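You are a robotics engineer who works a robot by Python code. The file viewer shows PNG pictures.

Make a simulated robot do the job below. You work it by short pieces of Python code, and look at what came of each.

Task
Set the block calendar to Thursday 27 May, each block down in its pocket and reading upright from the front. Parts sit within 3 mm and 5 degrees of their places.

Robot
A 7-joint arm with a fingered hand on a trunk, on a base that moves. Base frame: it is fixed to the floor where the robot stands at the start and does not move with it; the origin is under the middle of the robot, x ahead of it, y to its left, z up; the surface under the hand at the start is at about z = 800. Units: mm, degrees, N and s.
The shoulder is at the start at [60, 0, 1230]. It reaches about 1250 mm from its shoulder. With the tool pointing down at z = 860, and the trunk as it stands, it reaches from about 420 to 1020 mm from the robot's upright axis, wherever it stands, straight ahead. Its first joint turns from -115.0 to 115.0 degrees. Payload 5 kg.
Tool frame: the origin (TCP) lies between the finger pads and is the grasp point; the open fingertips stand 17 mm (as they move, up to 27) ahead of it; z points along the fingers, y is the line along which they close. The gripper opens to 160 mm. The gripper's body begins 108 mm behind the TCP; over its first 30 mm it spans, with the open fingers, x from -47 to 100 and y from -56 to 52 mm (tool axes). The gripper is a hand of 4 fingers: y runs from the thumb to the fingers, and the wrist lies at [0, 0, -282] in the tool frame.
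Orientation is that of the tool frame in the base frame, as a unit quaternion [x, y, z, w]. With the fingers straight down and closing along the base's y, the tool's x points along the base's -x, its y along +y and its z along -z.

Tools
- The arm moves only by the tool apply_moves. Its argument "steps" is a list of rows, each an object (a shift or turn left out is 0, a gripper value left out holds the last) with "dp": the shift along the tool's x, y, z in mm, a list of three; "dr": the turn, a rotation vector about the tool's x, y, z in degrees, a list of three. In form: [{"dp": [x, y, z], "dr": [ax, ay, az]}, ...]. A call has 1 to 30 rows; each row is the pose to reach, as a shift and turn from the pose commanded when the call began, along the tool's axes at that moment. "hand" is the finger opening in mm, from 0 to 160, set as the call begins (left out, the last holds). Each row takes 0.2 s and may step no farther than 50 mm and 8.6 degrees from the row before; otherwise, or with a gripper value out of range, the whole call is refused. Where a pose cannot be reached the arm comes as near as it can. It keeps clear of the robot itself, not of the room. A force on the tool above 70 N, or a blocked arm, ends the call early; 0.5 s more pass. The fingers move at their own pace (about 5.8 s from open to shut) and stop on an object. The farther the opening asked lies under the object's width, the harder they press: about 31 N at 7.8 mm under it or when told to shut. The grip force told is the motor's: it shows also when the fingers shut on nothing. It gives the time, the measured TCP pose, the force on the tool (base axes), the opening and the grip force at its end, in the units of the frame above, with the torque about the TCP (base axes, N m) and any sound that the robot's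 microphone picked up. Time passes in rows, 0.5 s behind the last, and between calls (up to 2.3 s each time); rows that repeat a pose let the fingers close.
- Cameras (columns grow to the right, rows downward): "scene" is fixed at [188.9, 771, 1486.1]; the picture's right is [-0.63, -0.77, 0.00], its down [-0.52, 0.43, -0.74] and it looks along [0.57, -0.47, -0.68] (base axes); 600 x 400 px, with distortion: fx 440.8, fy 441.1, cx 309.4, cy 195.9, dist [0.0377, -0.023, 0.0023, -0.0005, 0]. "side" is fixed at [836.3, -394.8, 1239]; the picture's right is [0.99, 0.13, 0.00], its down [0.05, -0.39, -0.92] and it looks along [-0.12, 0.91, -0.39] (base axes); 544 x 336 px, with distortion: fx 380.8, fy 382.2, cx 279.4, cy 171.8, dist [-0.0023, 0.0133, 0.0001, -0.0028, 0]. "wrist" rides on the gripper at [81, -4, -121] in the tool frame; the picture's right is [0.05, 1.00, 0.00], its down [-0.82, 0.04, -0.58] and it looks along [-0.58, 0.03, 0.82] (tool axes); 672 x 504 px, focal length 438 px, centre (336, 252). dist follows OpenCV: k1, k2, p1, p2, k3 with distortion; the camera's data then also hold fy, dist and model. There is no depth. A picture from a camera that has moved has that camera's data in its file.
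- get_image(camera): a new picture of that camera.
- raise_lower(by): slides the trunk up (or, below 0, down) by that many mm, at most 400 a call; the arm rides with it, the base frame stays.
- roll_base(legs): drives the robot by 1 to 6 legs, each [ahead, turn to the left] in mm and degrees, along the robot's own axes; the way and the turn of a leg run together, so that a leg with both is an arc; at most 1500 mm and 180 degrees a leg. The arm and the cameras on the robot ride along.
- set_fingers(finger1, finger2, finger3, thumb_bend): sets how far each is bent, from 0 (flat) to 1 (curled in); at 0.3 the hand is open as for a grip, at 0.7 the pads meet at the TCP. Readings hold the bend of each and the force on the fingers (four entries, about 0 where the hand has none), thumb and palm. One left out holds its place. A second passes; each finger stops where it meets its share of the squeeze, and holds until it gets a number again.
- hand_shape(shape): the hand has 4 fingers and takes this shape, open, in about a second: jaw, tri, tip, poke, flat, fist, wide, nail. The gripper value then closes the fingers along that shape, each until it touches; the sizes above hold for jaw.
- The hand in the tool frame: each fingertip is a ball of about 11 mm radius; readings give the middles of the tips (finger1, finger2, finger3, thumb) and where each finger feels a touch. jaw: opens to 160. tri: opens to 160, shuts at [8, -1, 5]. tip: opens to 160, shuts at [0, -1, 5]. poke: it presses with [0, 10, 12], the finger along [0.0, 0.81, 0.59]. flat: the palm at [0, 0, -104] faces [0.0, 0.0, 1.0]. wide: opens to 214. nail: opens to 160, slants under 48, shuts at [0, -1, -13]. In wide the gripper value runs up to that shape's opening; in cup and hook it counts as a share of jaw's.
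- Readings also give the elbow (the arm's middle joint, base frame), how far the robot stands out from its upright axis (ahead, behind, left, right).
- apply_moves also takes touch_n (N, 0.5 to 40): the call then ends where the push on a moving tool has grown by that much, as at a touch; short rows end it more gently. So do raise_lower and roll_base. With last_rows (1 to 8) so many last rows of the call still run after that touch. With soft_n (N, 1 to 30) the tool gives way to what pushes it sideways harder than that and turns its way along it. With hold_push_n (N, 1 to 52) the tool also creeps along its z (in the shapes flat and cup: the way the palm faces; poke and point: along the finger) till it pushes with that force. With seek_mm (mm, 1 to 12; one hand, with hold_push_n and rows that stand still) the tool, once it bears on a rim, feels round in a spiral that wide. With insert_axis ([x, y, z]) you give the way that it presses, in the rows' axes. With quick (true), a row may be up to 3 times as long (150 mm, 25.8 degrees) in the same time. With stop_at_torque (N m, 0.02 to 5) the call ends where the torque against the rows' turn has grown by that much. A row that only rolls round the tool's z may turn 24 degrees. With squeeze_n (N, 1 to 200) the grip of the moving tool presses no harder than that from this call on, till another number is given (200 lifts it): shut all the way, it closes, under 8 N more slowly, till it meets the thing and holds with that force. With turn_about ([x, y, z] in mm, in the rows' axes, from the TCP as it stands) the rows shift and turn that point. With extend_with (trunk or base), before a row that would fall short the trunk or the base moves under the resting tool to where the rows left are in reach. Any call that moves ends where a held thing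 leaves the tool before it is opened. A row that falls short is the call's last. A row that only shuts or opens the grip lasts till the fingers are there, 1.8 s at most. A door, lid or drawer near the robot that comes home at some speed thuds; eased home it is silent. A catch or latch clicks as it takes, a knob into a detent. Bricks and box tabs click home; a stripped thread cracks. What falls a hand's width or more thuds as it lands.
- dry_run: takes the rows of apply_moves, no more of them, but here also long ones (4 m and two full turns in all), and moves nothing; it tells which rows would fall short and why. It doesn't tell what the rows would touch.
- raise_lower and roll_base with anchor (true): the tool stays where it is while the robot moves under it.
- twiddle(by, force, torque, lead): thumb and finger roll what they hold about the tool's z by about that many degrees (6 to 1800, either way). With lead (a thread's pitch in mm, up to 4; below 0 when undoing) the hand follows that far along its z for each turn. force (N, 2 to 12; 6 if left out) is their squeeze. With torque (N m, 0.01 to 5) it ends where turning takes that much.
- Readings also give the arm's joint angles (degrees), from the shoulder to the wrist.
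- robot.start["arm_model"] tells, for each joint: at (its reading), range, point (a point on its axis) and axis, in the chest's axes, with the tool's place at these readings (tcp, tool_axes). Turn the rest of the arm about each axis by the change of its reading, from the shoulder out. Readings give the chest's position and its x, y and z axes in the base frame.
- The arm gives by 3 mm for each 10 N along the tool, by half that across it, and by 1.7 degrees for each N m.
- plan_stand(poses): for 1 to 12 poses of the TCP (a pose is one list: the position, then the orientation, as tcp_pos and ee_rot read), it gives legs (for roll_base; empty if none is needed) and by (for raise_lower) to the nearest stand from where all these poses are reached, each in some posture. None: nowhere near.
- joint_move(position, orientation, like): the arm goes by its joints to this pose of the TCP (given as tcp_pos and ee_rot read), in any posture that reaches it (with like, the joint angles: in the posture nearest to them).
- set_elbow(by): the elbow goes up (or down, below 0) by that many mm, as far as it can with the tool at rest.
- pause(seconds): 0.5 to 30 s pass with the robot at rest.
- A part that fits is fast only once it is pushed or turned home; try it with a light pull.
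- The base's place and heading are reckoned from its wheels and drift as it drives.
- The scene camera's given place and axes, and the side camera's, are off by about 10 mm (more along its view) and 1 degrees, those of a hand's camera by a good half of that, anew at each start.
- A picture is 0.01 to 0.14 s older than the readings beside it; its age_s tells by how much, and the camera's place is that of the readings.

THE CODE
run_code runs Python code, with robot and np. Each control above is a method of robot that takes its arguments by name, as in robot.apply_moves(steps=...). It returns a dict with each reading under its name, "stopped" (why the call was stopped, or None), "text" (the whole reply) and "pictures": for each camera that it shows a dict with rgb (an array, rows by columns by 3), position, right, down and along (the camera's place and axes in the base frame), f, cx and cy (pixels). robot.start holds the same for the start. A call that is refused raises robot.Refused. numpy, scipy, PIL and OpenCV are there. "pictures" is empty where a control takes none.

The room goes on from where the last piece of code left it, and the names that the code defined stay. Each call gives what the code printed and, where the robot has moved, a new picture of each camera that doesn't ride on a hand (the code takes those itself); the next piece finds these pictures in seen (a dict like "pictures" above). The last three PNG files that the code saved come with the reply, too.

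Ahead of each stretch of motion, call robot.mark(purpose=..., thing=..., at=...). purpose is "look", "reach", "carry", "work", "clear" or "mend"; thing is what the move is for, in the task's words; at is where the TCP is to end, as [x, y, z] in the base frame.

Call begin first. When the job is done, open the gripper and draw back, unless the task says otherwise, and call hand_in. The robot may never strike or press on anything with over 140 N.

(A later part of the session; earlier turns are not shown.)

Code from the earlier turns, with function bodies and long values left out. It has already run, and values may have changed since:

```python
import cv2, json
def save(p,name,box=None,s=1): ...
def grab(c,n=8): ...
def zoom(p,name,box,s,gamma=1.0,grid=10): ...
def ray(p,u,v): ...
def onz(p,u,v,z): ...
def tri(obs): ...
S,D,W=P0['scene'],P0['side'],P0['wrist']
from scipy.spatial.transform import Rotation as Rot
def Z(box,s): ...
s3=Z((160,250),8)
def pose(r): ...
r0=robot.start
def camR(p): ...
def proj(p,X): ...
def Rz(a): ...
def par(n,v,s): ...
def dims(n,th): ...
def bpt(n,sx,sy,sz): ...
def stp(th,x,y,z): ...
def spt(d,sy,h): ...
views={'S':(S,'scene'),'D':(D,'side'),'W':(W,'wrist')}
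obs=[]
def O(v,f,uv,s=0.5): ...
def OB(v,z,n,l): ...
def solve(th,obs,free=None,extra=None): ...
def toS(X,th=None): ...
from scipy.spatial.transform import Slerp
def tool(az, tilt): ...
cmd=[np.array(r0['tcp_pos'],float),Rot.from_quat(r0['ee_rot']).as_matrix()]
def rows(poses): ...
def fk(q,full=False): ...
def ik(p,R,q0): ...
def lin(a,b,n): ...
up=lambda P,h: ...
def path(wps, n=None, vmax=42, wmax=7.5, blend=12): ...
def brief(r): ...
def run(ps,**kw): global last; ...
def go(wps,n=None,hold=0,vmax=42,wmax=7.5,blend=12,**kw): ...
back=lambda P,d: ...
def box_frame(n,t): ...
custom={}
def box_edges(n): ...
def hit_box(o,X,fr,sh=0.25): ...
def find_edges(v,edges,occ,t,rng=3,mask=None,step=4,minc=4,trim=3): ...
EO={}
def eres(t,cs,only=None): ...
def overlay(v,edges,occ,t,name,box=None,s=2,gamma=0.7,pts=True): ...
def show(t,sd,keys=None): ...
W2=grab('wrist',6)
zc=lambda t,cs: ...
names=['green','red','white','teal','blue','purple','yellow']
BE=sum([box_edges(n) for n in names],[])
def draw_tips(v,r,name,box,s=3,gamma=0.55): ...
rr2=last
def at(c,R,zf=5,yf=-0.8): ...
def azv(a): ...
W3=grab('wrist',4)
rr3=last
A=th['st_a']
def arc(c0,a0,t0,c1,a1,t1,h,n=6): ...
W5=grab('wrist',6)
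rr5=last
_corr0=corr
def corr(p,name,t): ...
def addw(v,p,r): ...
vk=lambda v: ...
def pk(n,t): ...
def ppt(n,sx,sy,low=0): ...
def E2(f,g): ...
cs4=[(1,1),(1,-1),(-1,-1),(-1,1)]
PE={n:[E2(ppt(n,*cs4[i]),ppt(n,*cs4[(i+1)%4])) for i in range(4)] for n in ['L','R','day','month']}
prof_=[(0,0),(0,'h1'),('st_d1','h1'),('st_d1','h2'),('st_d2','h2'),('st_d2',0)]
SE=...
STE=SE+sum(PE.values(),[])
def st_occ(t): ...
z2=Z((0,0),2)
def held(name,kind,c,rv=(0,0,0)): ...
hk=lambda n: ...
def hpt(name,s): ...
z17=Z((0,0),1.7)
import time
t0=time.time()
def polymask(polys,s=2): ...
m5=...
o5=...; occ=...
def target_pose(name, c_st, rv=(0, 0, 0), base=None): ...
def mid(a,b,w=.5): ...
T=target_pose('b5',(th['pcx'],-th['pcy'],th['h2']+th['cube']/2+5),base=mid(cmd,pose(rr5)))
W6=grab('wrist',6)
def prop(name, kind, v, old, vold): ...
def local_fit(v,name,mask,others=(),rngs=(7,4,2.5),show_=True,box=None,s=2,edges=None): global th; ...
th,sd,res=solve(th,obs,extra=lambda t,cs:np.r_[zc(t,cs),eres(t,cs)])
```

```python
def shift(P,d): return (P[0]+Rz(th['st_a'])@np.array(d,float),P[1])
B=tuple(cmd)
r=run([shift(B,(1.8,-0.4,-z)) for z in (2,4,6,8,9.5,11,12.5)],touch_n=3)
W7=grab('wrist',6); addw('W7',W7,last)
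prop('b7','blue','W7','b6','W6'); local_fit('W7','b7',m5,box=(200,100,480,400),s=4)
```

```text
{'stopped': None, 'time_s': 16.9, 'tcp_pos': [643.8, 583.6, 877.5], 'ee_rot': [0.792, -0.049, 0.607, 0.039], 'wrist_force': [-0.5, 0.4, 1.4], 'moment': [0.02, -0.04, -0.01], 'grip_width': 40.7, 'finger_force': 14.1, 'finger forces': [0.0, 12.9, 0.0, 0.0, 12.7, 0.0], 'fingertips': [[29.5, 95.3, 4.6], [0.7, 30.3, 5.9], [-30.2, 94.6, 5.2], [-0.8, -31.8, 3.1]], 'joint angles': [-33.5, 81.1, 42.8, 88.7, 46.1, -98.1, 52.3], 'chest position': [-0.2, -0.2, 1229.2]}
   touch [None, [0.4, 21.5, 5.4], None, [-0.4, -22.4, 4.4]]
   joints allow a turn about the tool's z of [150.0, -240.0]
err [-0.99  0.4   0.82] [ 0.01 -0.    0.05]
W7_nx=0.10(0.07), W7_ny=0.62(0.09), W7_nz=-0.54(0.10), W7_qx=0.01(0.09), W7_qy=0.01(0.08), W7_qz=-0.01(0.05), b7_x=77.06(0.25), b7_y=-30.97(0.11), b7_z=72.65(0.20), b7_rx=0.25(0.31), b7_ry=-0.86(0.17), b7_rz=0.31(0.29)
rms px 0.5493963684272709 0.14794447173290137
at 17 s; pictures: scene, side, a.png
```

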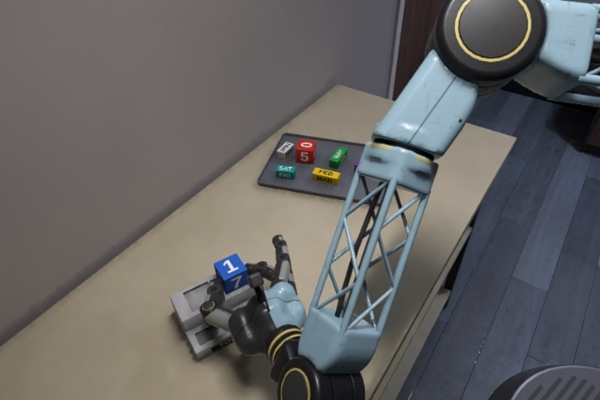

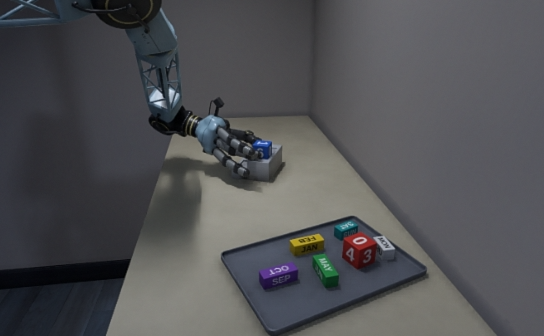

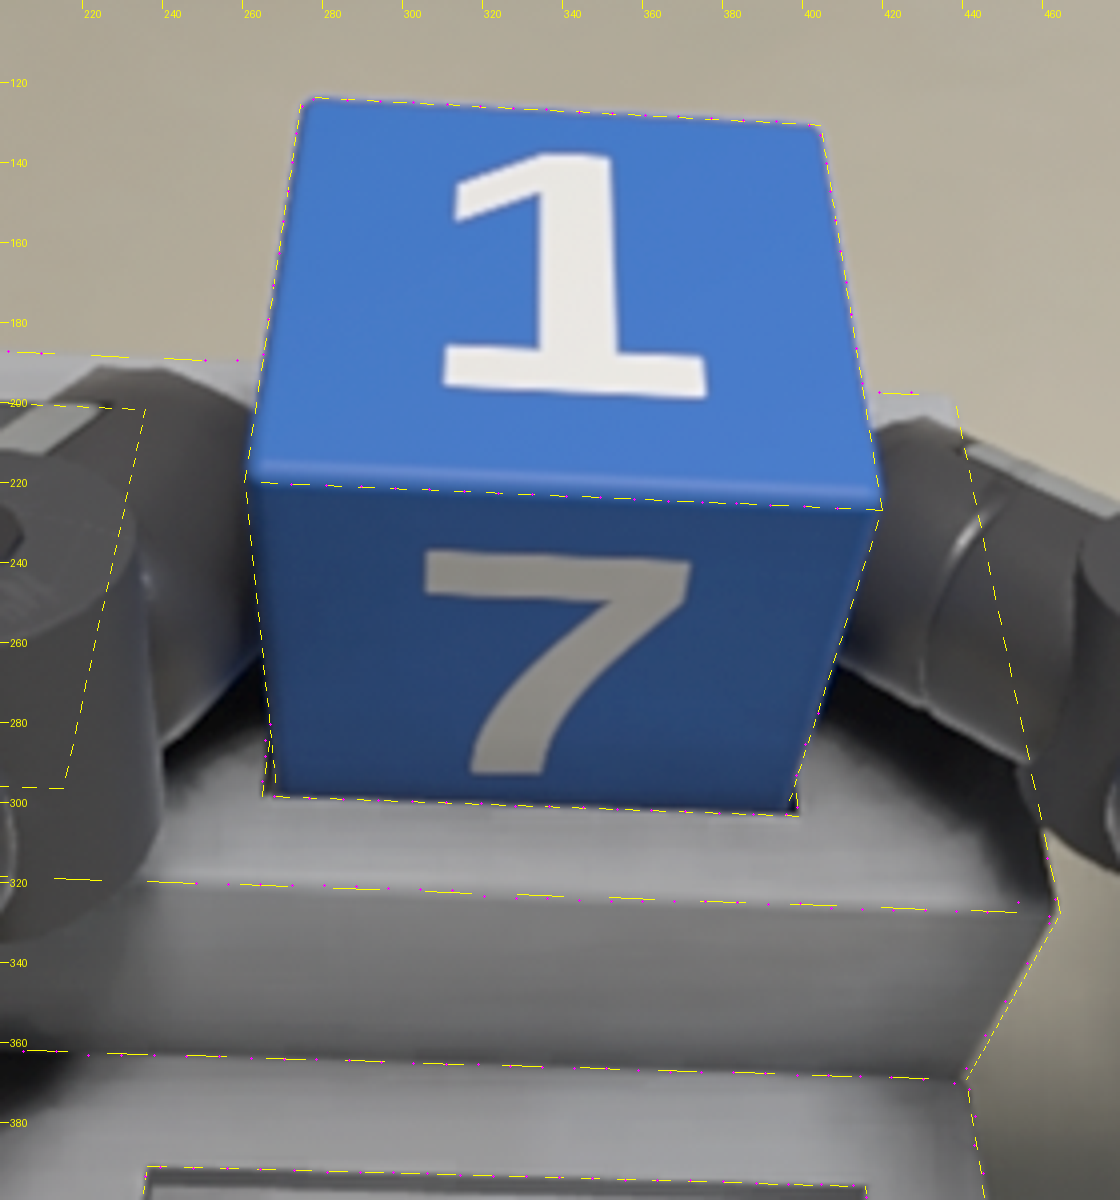

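```python
print(last['bend'])
robot.mark(purpose="clear",thing="blue digit block (7)",at=shift(cmd,(-35,0,50))[0].round().tolist())
r=run([tuple(cmd)],hand=60); print(r['bend'])
W8=grab('wrist',4); zoom(W8,'c.png',(0,0,672,504),1.5,0.8,50)
S8=grab('scene',8);D8=grab('side',8);views['S8']=(S8,'scene');views['D8']=(D8,'side')
for a,dv in zip('xya',(-3,-6,-4)): par('green2_'+a,th['green_'+a]+dv,20)
gk=['green2_'+a for a in 'xya']
for rg in(4,3,2,1.5):
    oc=[box_frame('green2',th)]
    EO['g2']=find_edges('S8',box_edges('green2'),oc,th,rg,step=3)+find_edges('D8',box_edges('green2'),oc,th,rg,step=3)
    th,sd,res=solve(th,[],gk,extra=lambda t,cs:eres(t,cs,['g2']))
show(th,sd)
n2=['green2','red','white','teal','purple','yellow']; oc=[box_frame(n,th) for n in n2]; BE2=sum([box_edges(n) for n in n2],[])
overlay('D8',BE2,oc,th,'a.png',(250,210,410,300),7); overlay('S8',BE2,oc,th,'b.png',(265,130,400,195),8)
```

```text
[0.27, 0.61, 0.27, 0.6]
{'stopped': None, 'time_s': 18.4, 'tcp_pos': [643.6, 583.6, 875.9], 'ee_rot': [0.792, -0.049, 0.607, 0.04], 'wrist_force': [0.1, -0.7, 0.0], 'moment': [0.03, 0.01, -0.02], 'grip_width': 60.1, 'finger_force': 0.0, 'finger forces': [0.0, 0.1, 0.0, 0.0, 0.1, 0.0], 'fingertips': [[30.8, 123.3, -14.5], [0.7, 41.2, 7.4], [-30.1, 122.7, -12.4], [-0.4, -43.2, 3.8]], 'joint angles': [-33.5, 81.2, 42.8, 88.6, 46.1, -98.1, 52.3], 'chest position': [-0.1, -0.1, 1229.2]}
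   mean force [-0.25, -0.03, 0.8]
   joints allow a turn about the tool's z of [150.0, -240.0]
err [-1.19  0.4  -0.78] [-0.08  0.   -0.02]
[0.02, 0.55, 0.04, 0.54]
green2_x=849.55(0.38), green2_y=158.25(0.59), green2_a=100.43(0.90)
at 18 s; pictures: scene, side, c.png, a.png, b.png
```

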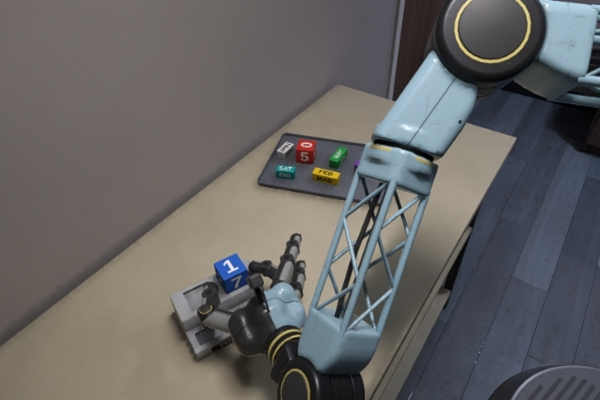

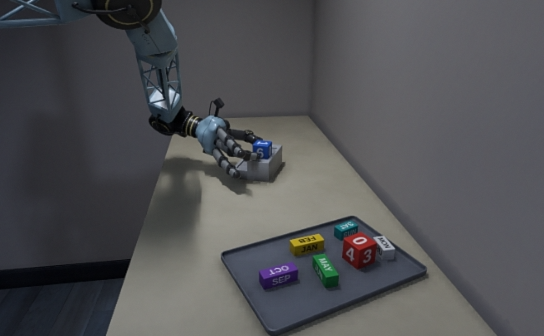

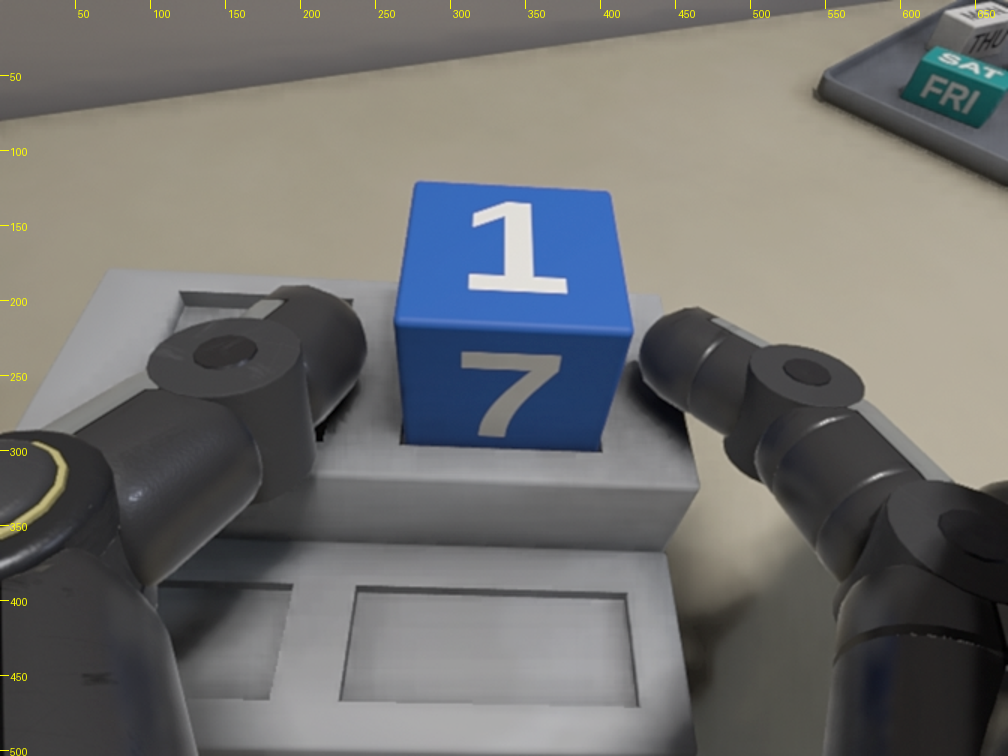

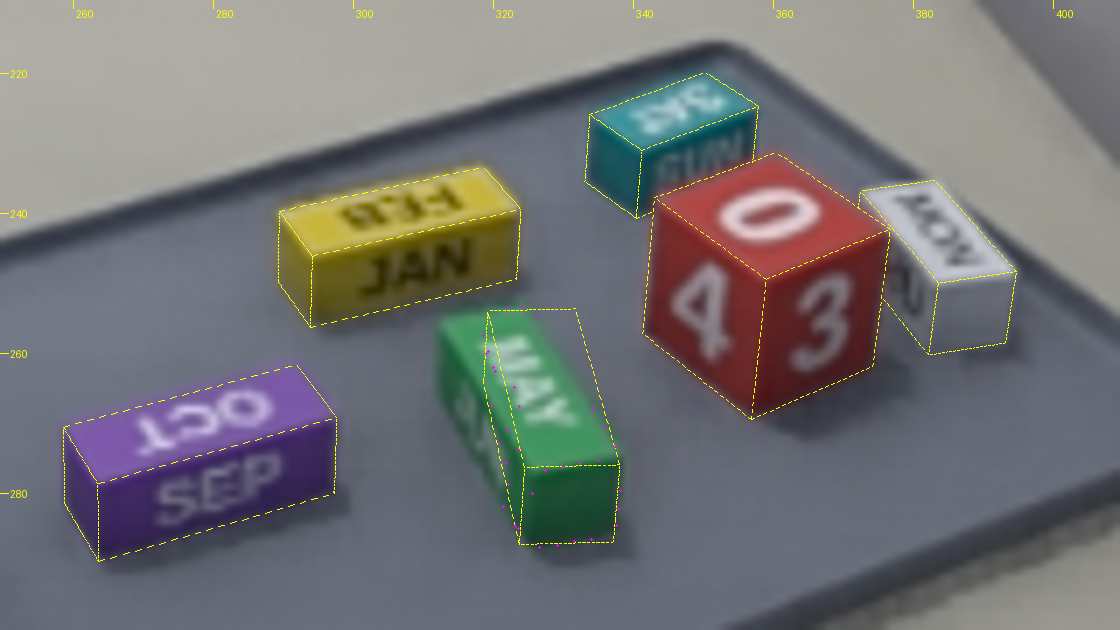

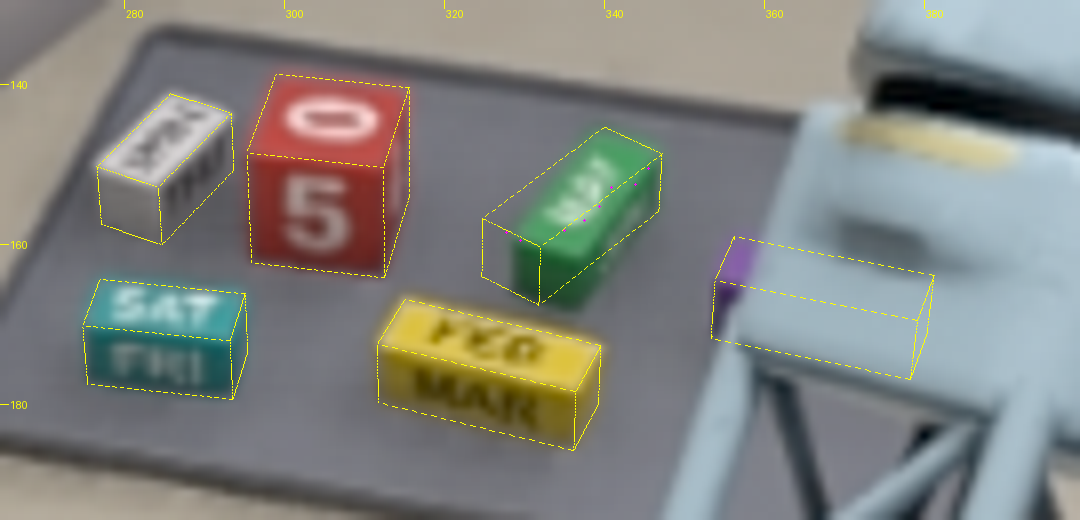

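```python
EO.pop('g2')
OB('D8',Z((250,210),7),'green2',[((1,1,1),(438,318)),((1,-1,1),(519,306)),((-1,-1,1),(620,460)),((-1,1,1),(527,473)),((-1,1,0),(523,548)),((-1,-1,0),(614,535))])
OB('S8',Z((265,130),8),'green2',[((1,-1,1),(513,235)),((1,1,1),(581,254)),((-1,1,1),(662,148)),((-1,-1,1),(598,128)),((1,1,0),(578,311))])
th,sd,res=solve(th,obs[-11:],gk); show(th,sd)
wall_n=azv(16.5); wall_d=wall_n@np.array([1046,242,0])
def wallgap(ps): return [min(round(wall_d-wall_n@(p+R@np.array(x))) for p,R in ps) for x in([0,0,-282],[100,0,-140],[0,135,-14])]
azG=th['green2_a']-90; aG=23
def poseG(): return at(np.array([th['green2_x'],th['green2_y'],th['zt']+11.5+3.5])+6*azv(azG),tool(azG,aG))
gG=poseG()
c0=shift(cmd,(-25,0,65))
pre=up(gG,50)
wps=[c0]+arc(c0[0],A,-75,pre[0]+[-5,0,35],azG,aG,35)+[pre]
ps=path(wps); print(len(ps),wallgap(ps+[gG])); print(robot.dry_run(steps=rows(ps+[gG]))['text'])
for p,R in ps: print(p.round(),[(p+R@np.array(t)).round()[2] for t in last['fingertips']])
```

```text
green2_x=843.35(0.40), green2_y=156.69(0.50), green2_a=113.16(0.69)
18 [101, 65, 189]
every row is in reach
fingertips at the last pose, as now bent (base frame): [[930.0, 59.0, 825.0], [864.0, 120.0, 817.0], [878.0, 38.0, 847.0], [832.0, 198.0, 820.0]]
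[640. 584. 890.] [np.float64(923.0), np.float64(888.0), np.float64(864.0), np.float64(888.0)]
[630. 585. 915.] [np.float64(949.0), np.float64(914.0), np.float64(890.0), np.float64(914.0)]
[629. 570. 945.] [np.float64(979.0), np.float64(943.0), np.float64(921.0), np.float64(943.0)]
[645. 539. 951.] [np.float64(985.0), np.float64(948.0), np.float64(930.0), np.float64(949.0)]
[661. 509. 956.] [np.float64(990.0), np.float64(953.0), np.float64(938.0), np.float64(954.0)]
[677. 478. 959.] [np.float64(992.0), np.float64(955.0), np.float64(944.0), np.float64(956.0)]
[694. 447. 961.] [np.float64(993.0), np.float64(957.0), np.float64(950.0), np.float64(958.0)]
[710. 416. 961.] [np.float64(991.0), np.float64(956.0), np.float64(954.0), np.float64(958.0)]
[727. 385. 961.] [np.float64(988.0), np.float64(955.0), np.float64(957.0), np.float64(957.0)]
[743. 354. 958.] [np.float64(983.0), np.float64(951.0), np.float64(959.0), np.float64(954.0)]
[759. 323. 954.] [np.float64(976.0), np.float64(947.0), np.float64(959.0), np.float64(950.0)]
[776. 292. 949.] [np.float64(967.0), np.float64(942.0), np.float64(957.0), np.float64(945.0)]
[792. 261. 941.] [np.float64(956.0), np.float64(934.0), np.float64(954.0), np.float64(937.0)]
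[808. 230. 933.] [np.float64(944.0), np.float64(926.0), np.float64(949.0), np.float64(930.0)]
[825. 199. 923.] [np.float64(930.0), np.float64(916.0), np.float64(943.0), np.float64(919.0)]
[841. 168. 911.] [np.float64(914.0), np.float64(904.0), np.float64(934.0), np.float64(908.0)]
[849. 159. 888.] [np.float64(889.0), np.float64(881.0), np.float64(911.0), np.float64(884.0)]
[851. 159. 874.] [np.float64(875.0), np.float64(867.0), np.float64(897.0), np.float64(871.0)]
at 18 s; pictures: scene, side
```

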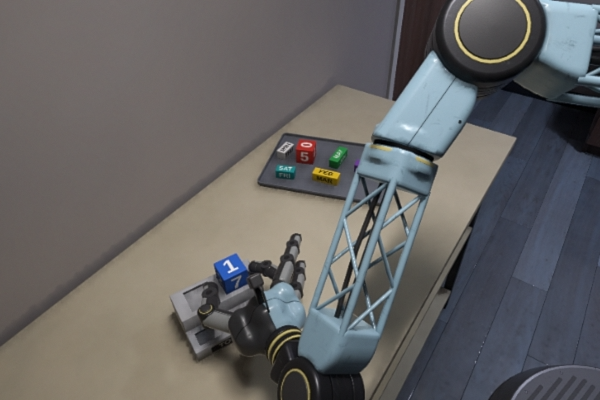

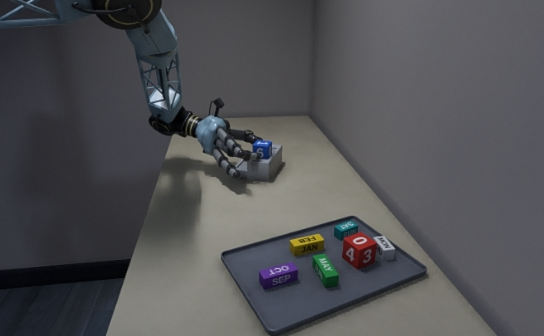

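```python
robot.mark(purpose="reach",thing="green month block (MAY)",at=gG[0].round().tolist())
r=run(ps,hand=78); print(r['bend'])
W9=grab('wrist',6); addw('W9',W9,last); S9=grab('scene',8); D9=grab('side',8)
oc=[box_frame(n,th) for n in n2]
overlay('W9',BE2,oc,th,'a.png',None,2,0.6)
zoom(S9,'b.png',(160,225,290,370),6)
```

```text
{'stopped': None, 'time_s': 22.5, 'tcp_pos': [850.4, 159.8, 874.5], 'ee_rot': [0.96, 0.195, -0.198, 0.036], 'wrist_force': [-0.1, -0.7, -0.6], 'moment': [0.02, -0.02, 0.0], 'grip_width': 77.3, 'finger_force': 0.1, 'finger forces': [0.1, 0.1, 0.0, 0.0, 0.1, 0.0], 'fingertips': [[30.2, 123.6, -15.0], [0.9, 48.7, 6.7], [-29.8, 124.9, -16.0], [0.1, -52.1, 3.9]], 'joint angles': [6.2, 86.1, 62.2, 44.6, 118.0, -96.5, -79.4], 'chest position': [0.1, -0.3, 1230.5]}
   joints allow a turn about the tool's z of [260.0, -90.0]
err [-0.58  0.72  0.48] [ 0.34  0.38 -0.29]
[0.02, 0.51, 0.02, 0.51]
at 22 s; pictures: scene, side, a.png, b.png
```

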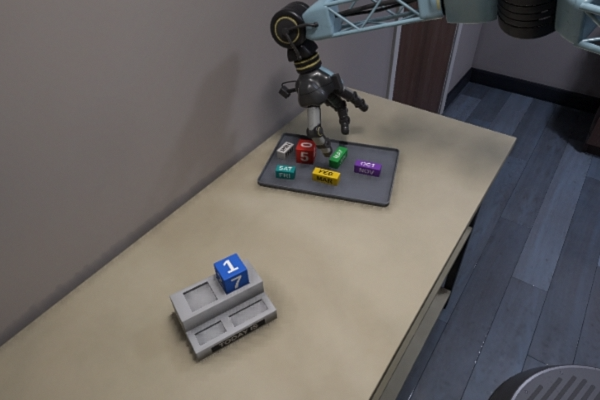

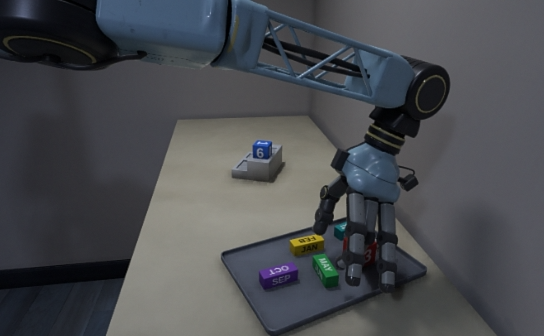

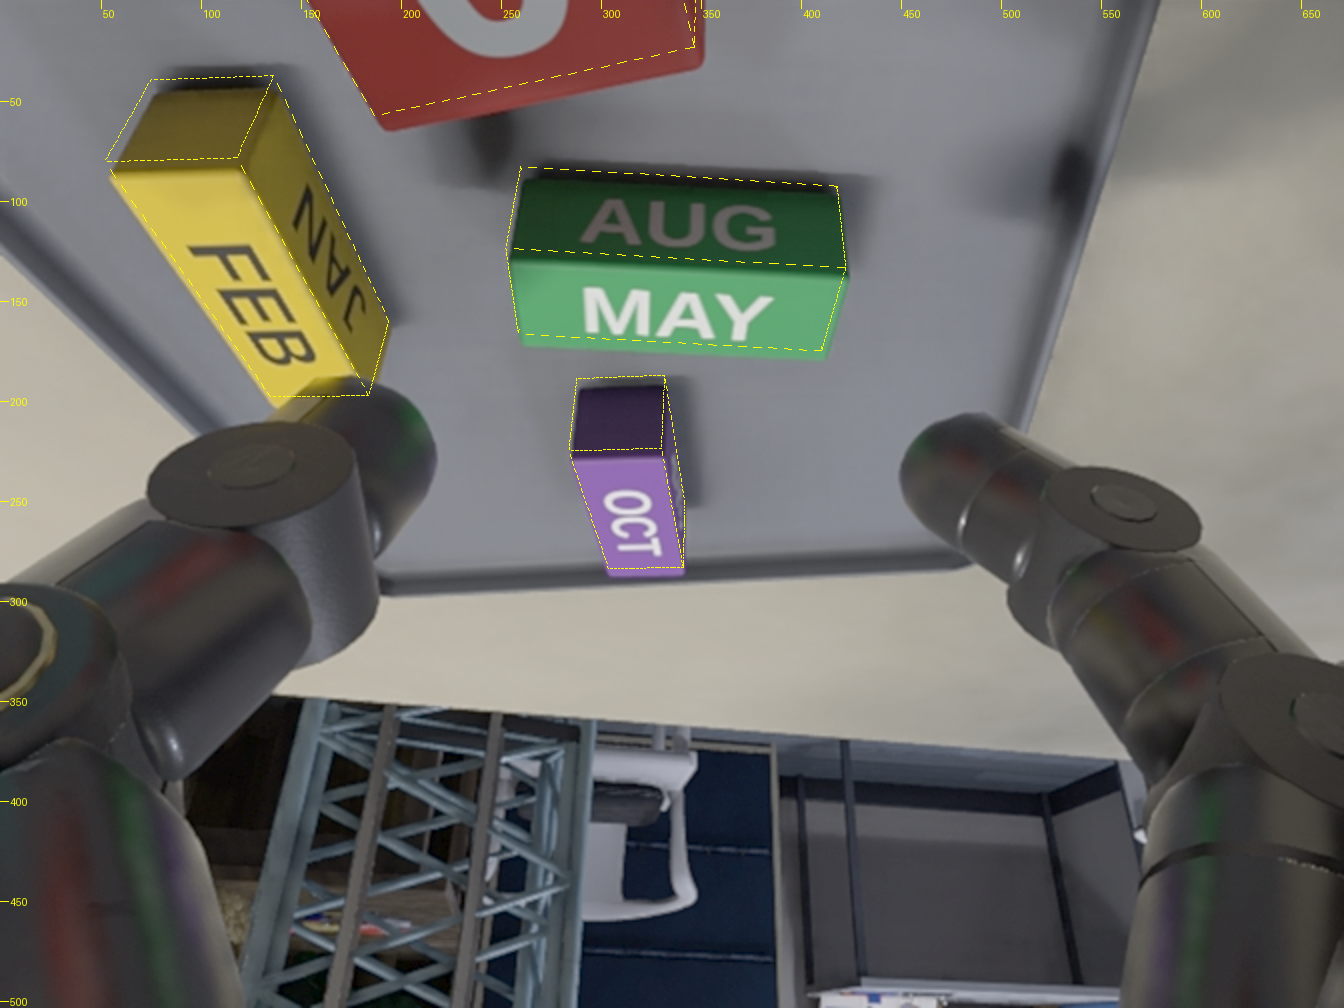

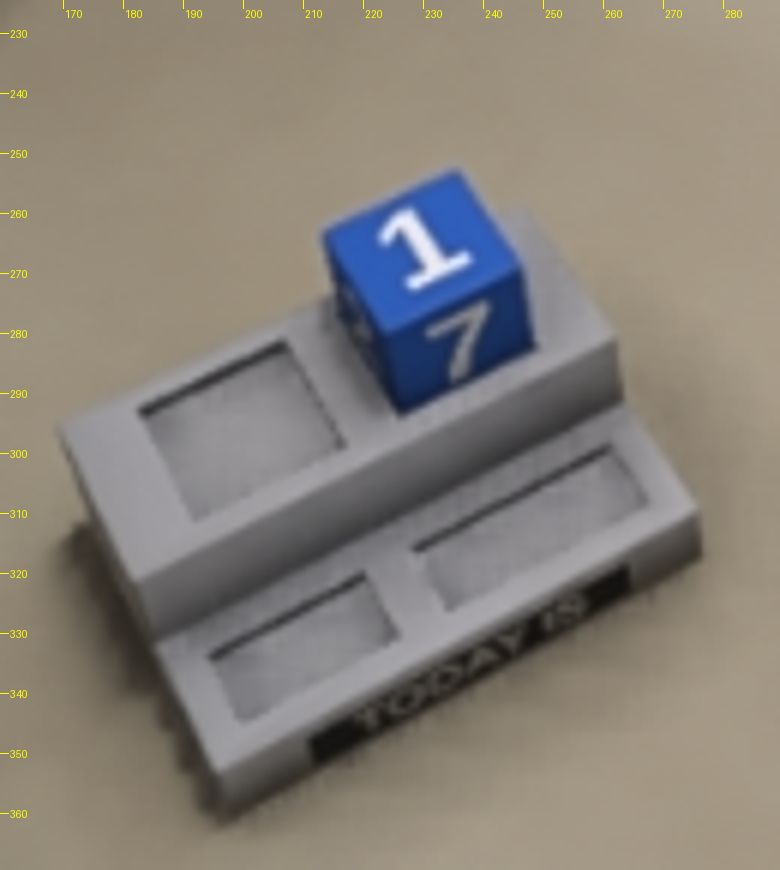

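```python
OB('W9',z2,'green2',[((1,-1,0),(524,179)),((-1,-1,0),(838,193)),((1,-1,1),(509,260)),((-1,-1,1),(848,276)),((1,1,1),(521,346)),((-1,1,1),(826,360))])
OB('W9',z2,'yellow',[((1,1,1),(109,173)),((1,-1,1),(239,167)),((1,1,0),(155,92)),((1,-1,0),(276,86))])
OB('W9',z2,'purple',[((1,1,1),(572,461)),((1,-1,1),(663,457)),((1,1,0),(579,389)),((1,-1,0),(666,384)),((-1,1,1),(609,577)),((-1,-1,1),(685,575))])
OB('W9',z2,'red',[((-1,1,1),(384,133)),((-1,-1,1),(706,66))])
m9=polymask([[(0,580),(150,500),(150,460),(330,375),(400,385),(440,450),(380,560),(375,630),(250,700),(170,800),(250,1008),(0,1008)],[(900,470),(930,420),(990,410),(1200,500),(1344,660),(1344,1008),(1120,1008),(1140,780),(1010,620),(910,520)]])
th,sd,res=solve(th,obs,extra=lambda t,cs:np.r_[zc(t,cs),eres(t,cs)])
oc=[box_frame(n,th) for n in n2]
EO['W9']=find_edges('W9',BE2,oc,th,2.5,m9,step=10)
th,sd,res=solve(th,obs,extra=lambda t,cs:np.r_[zc(t,cs),eres(t,cs)])
show(th,sd)
overlay('W9',BE2,oc,th,'a.png',None,2,0.6)
draw_tips('W9',last,'b.png',(100,160,580,330),2.5)
```

```text
scene_tx=-4.80(2.33), scene_rx=0.30(0.14), scene_ty=-7.62(2.38), scene_ry=-0.41(0.13), scene_tz=-11.76(2.21), scene_rz=0.57(0.11), side_tx=-0.77(1.66), side_rx=-0.39(0.09), side_ty=0.60(1.45), side_ry=-0.10(0.12), side_tz=-3.49(1.64), side_rz=-0.44(0.10), wrist_tx=-0.87(0.68), wrist_rx=-0.18(0.11), wrist_ty=-0.79(0.74), wrist_ry=0.45(0.10), wrist_tz=4.43(0.72), wrist_rz=-0.14(0.12), green_x=850.87(0.52), green_y=163.67(0.56), green_a=117.32(0.21), red_x=904.56(0.53), red_y=212.02(0.58), red_a=39.45(0.20), white_x=952.85(0.63), white_y=241.87(0.67), white_a=111.64(0.48), teal_x=882.74(0.56), teal_y=294.91(0.58), teal_a=40.65(0.41), blue_x=781.74(0.57), blue_y=60.18(0.64), blue_a=31.76(0.16), purple_x=764.10(0.53), purple_y=130.63(0.55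), purple_a=31.40(0.15), yellow_x=806.11(0.51), yellow_y=230.33(0.51), yellow_a=29.26(0.19), zt=804.92(0.70), cube=43.35(0.10), bw=23.08(0.06), Lm=63.18(0.16), Ld=45.66(0.21), st_x=582.44(0.95), st_y=621.54(0.83), st_a=-6.86(0.12), z0=804.10(1.22), st_W=148.82(0.53), st_d1=46.05(0.37), st_d2=107.33(0.47), h1=24.52(1.06), h2=56.33(1.05), W_nx=3.28(1.12), W_qx=-0.09(0.13), W_ny=0.34(0.71), W_qy=0.29(0.18), W_nz=1.67(1.00), W_qz=-0.05(0.10), W2_nx=-0.12(0.58), W2_qx=-0.27(0.16), W2_ny=0.57(0.62), W2_qy=0.12(0.14), W2_nz=0.37(0.67), W2_qz=-0.01(0.11), W3_nx=-1.18(0.60), W3_qx=-0.29(0.15), W3_ny=-0.62(0.63), W3_qy=-0.16(0.15), W3_nz=-1.30(0.71), W3_qz=0.07(0.12), W5_nx=-1.04(0.56), W5_qx=0.10(0.14), W5_ny=-1.06(0.52), W5_qy=0.04(0.12), W5_nz=-0.50(0.54), W5_qz=-0.08(0.10), pcx=77.29(0.41), pcy=30.65(0.14), pcs=45.25(0.19), pbx=22.45(0.36), pbw=25.68(0.10), pdy=40.41(0.32), pdl=47.29(0.61), pmy=-30.60(0.13), pml=65.53(0.26), pdep=3.94(0.67), pdep2=4.51(0.72), b5_x=78.38(0.50), b5_rx=-0.02(0.26), b5_y=-35.96(0.25), b5_ry=-1.07(0.13), b5_z=122.49(1.17), b5_rz=0.60(0.24), W6_nx=0.72(0.55), W6_qx=-0.02(0.14), W6_ny=-0.25(0.50), W6_qy=-0.19(0.15), W6_nz=0.79(0.53), W6_qz=0.00(0.10), b6_x=75.71(0.49), b6_rx=0.04(0.31), b6_y=-30.39(0.19), b6_ry=-0.11(0.17), b6_z=84.15(1.12), b6_rz=0.19(0.30), W7_nx=0.02(0.55), W7_qx=-0.04(0.13), W7_ny=0.21(0.50), W7_qy=0.06(0.13), W7_nz=-0.36(0.53), W7_qz=-0.02(0.10), b7_x=77.03(0.52), b7_rx=0.16(0.32), b7_y=-30.84(0.17), b7_ry=-0.81(0.19), b7_z=72.70(1.11), b7_rz=0.24(0.29), green2_x=842.98(0.50), green2_y=156.65(0.56), green2_a=113.83(0.20), W9_nx=0.10(0.68), W9_qx=-0.10(0.13), W9_ny=0.49(0.72), W9_qy=-0.12(0.14), W9_nz=-1.31(0.72), W9_qz=0.16(0.12)
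at 22 s; pictures: a.png, b.png
```

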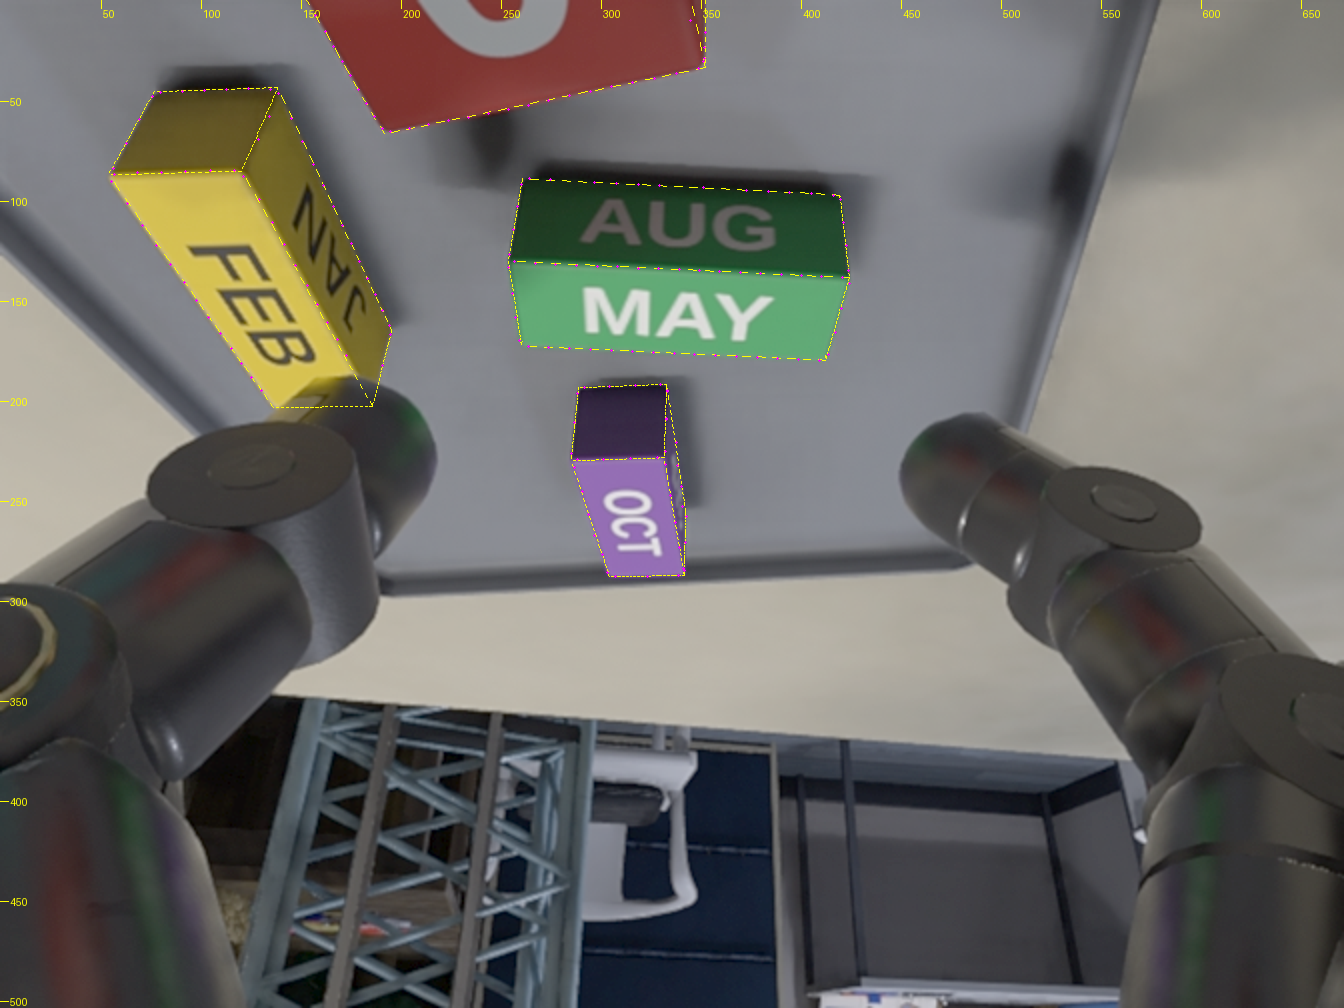

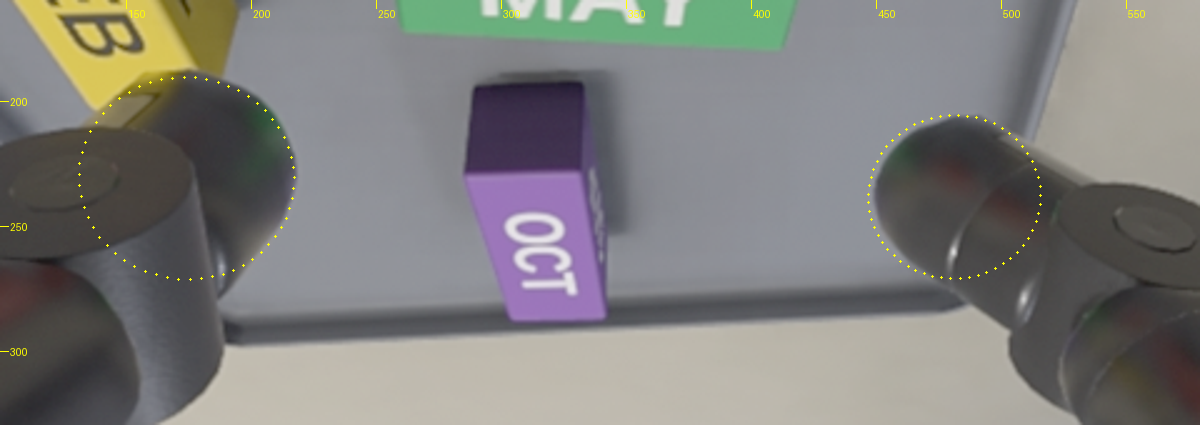

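```python
azG=th['green2_a']-90
gG=at(np.array([th['green2_x'],th['green2_y'],th['zt']+17])+6.3*azv(azG),tool(azG,aG)); gG=(gG[0]+[0.2,-0.6,0.4],gG[1])
robot.mark(purpose="reach",thing="green month block (MAY)",at=gG[0].round().tolist())
r=go([gG],vmax=15); print(r['bend'])
W10=grab('wrist',6); addw('W10',W10,last)
def view_fit(v,ns,mask,rngs=(7,4,2.5),free=()):
    global th
    ed=sum([box_edges(n) for n in ns],[])
    for rg in rngs:
        oc=[box_frame(n,th) for n in ns]
        EO[v]=find_edges(v,ed,oc,th,rg,mask,step=10)
        th,sd,res=solve(th,[o for o in obs if o[0]==v],vk(v)+list(free),extra=lambda t,cs:eres(t,cs,[v]))
    show(th,sd); overlay(v,ed,oc,th,'a.png',None,2,0.6)
def true_pose(v):
    p=views[v][0]; return p['tcp']+[th[v+'_n'+a] for a in 'xyz'],Rot.from_rotvec(np.radians([th[v+'_q'+a] for a in 'xyz'])).as_matrix()@p['R']
def tips_in(v,n):
    p,R=true_pose(v); c,Rb,d=box_frame(n,th)
    return np.array([Rb.T@(p+R@np.array(t)-c) for t in views[v][0]['r']['fingertips']]).round(1)
view_fit('W10',n2,m9); print(tips_in('W10','green2'))
```

```text
{'stopped': None, 'time_s': 24.0, 'tcp_pos': [850.4, 158.9, 825.6], 'ee_rot': [0.959, 0.203, -0.195, 0.042], 'wrist_force': [-0.4, 0.4, -0.9], 'moment': [0.01, -0.02, 0.02], 'grip_width': 77.3, 'finger_force': 0.0, 'finger forces': [0.1, 0.0, 0.0, 0.0, 0.0, 0.1], 'fingertips': [[30.2, 123.6, -15.0], [0.9, 48.7, 6.7], [-29.8, 124.9, -16.0], [0.1, -52.1, 3.9]], 'joint angles': [5.3, 89.1, 61.1, 42.9, 116.3, -94.1, -80.7], 'chest position': [0.1, -0.2, 1230.5]}
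   joints allow a turn about the tool's z of [260.0, -90.0]
err [-0.66  0.24 -1.32] [-0.07 -0.03  0.09]
[0.02, 0.51, 0.02, 0.51]
W10_nx=0.51(0.07), W10_ny=0.44(0.03), W10_nz=-0.92(0.05), W10_qx=-0.17(0.05), W10_qy=-0.07(0.04), W10_qz=0.27(0.03)
[[-124.1  -42.8   10.8]
 [ -49.5   -6.8    1.9]
 [-125.6   12.1   35.2]
 [  51.3   -6.6    4.3]]
at 24 s; pictures: scene, side, a.png
```

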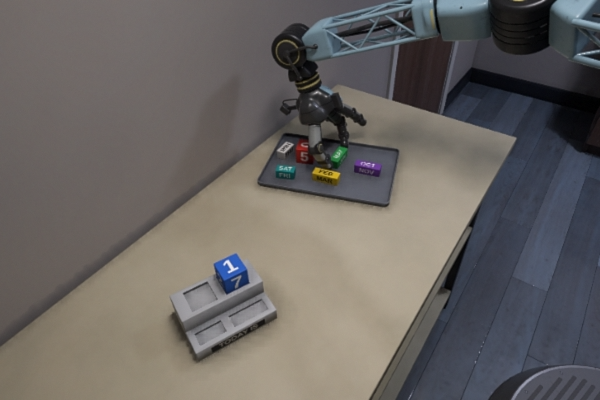

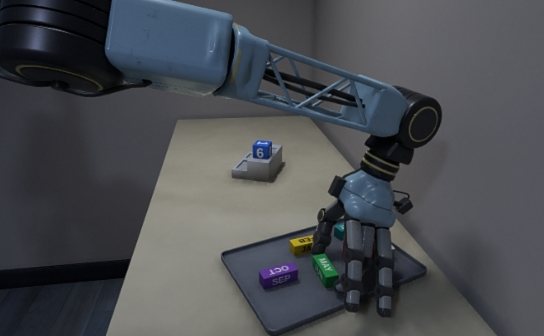

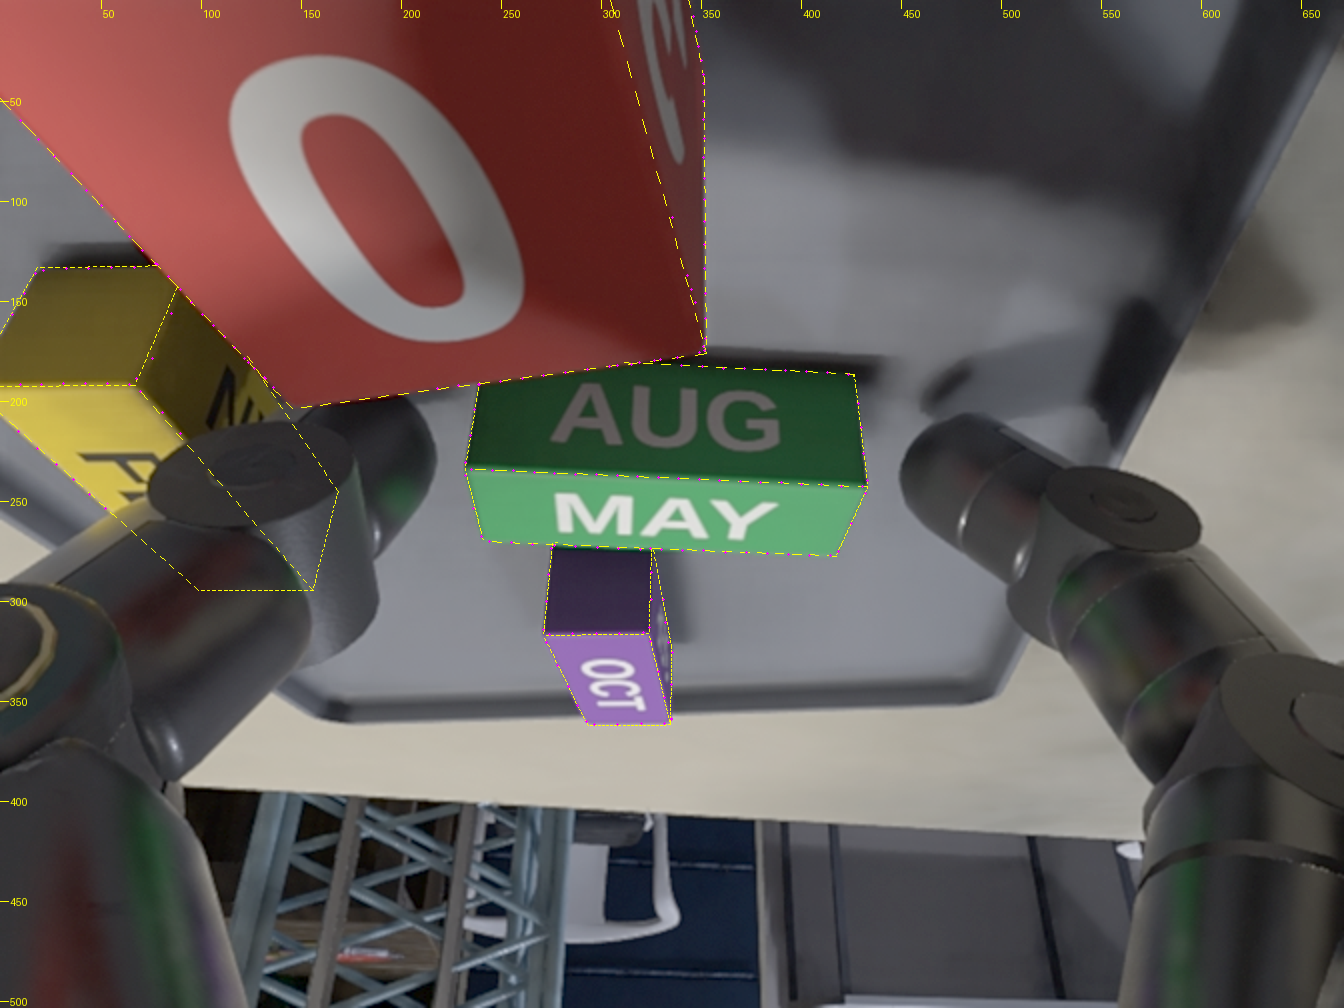

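```python
r=robot.set_fingers(finger1=0.0,finger2=0.61,finger3=0.0,thumb_bend=0.61); last=r; brief(r); print(r['bend'])
W11=grab('wrist',6); addw('W11',W11,last)
overlay('W11',BE2,oc,th,'a.png',None,2,0.6)
```

```text
{'stopped': None, 'time_s': 25.3, 'tcp_pos': [851.2, 158.8, 828.3], 'ee_rot': [0.959, 0.203, -0.194, 0.043], 'wrist_force': [0.4, 0.7, 1.4], 'moment': [-0.09, -0.02, -0.01], 'grip_width': 148.3, 'finger_force': 9.4, 'finger forces': [0.0, 8.8, 0.1, 0.0, 9.5, 0.0], 'fingertips': [[30.1, 126.2, -15.7], [0.5, 49.7, 7.7], [-29.8, 124.9, -16.0], [-0.1, -32.8, 4.4]], 'joint angles': [5.3, 89.1, 61.1, 43.0, 116.3, -94.1, -80.6], 'chest position': [0.0, -0.1, 1230.5]}
   mean force [0.14, 0.17, 0.95]
   touch [None, [0.0, 41.1, 6.4], None, [0.4, -22.4, 3.5]]
[0.0, 0.51, 0.02, 0.6]
at 25 s; pictures: scene, side, a.png
```

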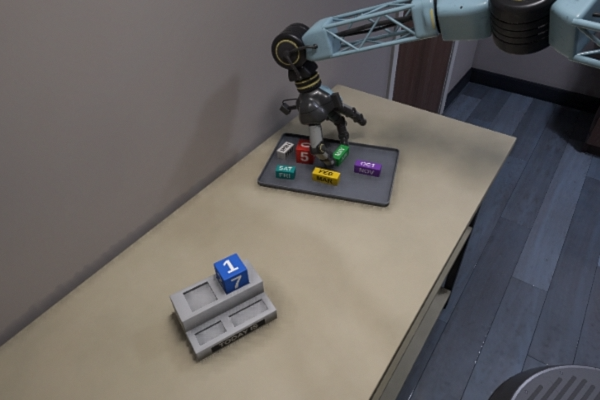

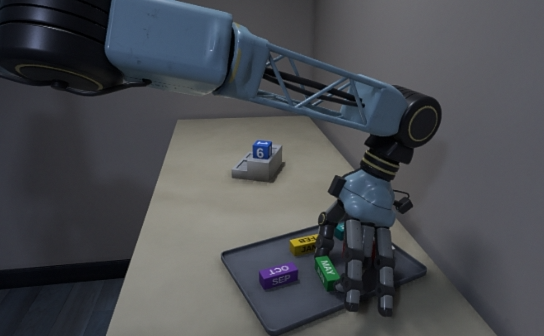

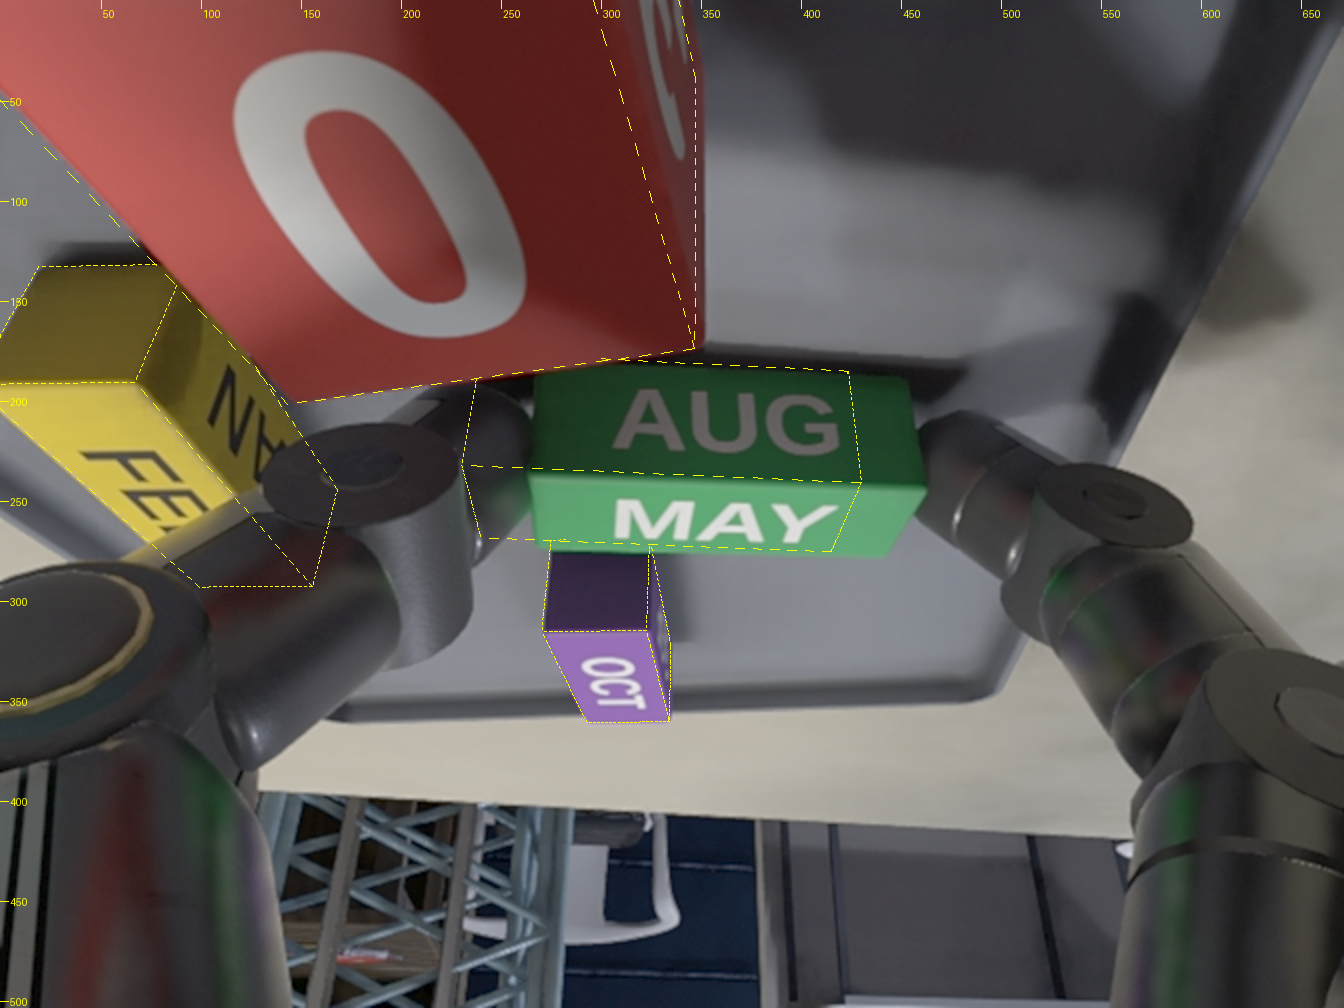

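```python
A=th['st_a']
pG=at(stp(th,th['pbx']-3,th['pmy'],th['h1']-5+11.5+6.7),tool(A,aG-90),yf=9.5)
c0=(gG[0]+[-8,-3,75],gG[1])
wps=[c0]+arc(c0[0],azG,aG,shift(pG,(-12,-10,90))[0],A,aG-90,35)+[up(pG,26)]
ps=path(wps); print(len(ps),wallgap(ps)); print(robot.dry_run(steps=rows(ps+[pG]))['text'])
robot.mark(purpose="carry",thing="green month block (MAY)",at=pG[0].round().tolist())
r=run(ps); print(r['bend'])
W12=grab('wrist',6); addw('W12',W12,last)
zoom(W12,'a.png',(0,0,672,504),2,0.8,50)
```

```text
18 [103, 67, 189]
every row is in reach
fingertips at the last pose, as now bent (base frame): [[576.0, 474.0, 877.0], [596.0, 549.0, 841.0], [554.0, 478.0, 822.0], [602.0, 631.0, 842.0]]
{'stopped': None, 'time_s': 29.3, 'tcp_pos': [595.3, 600.4, 868.4], 'ee_rot': [0.832, -0.05, 0.552, 0.033], 'wrist_force': [-1.0, 0.1, -0.4], 'moment': [0.01, 0.0, 0.0], 'grip_width': 146.9, 'finger_force': 9.2, 'finger forces': [0.1, 8.9, 0.1, 0.1, 9.0, 0.0], 'fingertips': [[30.1, 126.2, -15.7], [0.0, 50.0, 8.3], [-29.8, 124.9, -16.0], [0.2, -31.2, 4.2]], 'joint angles': [-36.0, 78.2, 43.4, 91.5, 54.3, -93.9, 54.0], 'chest position': [0.1, 0.3, 1230.4]}
   touch [None, [0.2, 42.9, 7.5], None, [-0.3, -20.8, 3.7]]
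   joints allow a turn about the tool's z of [150.0, -230.0]
err [ 0.64  1.58 -1.37] [ 0.   -0.13 -0.01]
[0.0, 0.5, 0.02, 0.6]
at 29 s; pictures: scene, side, a.png
```

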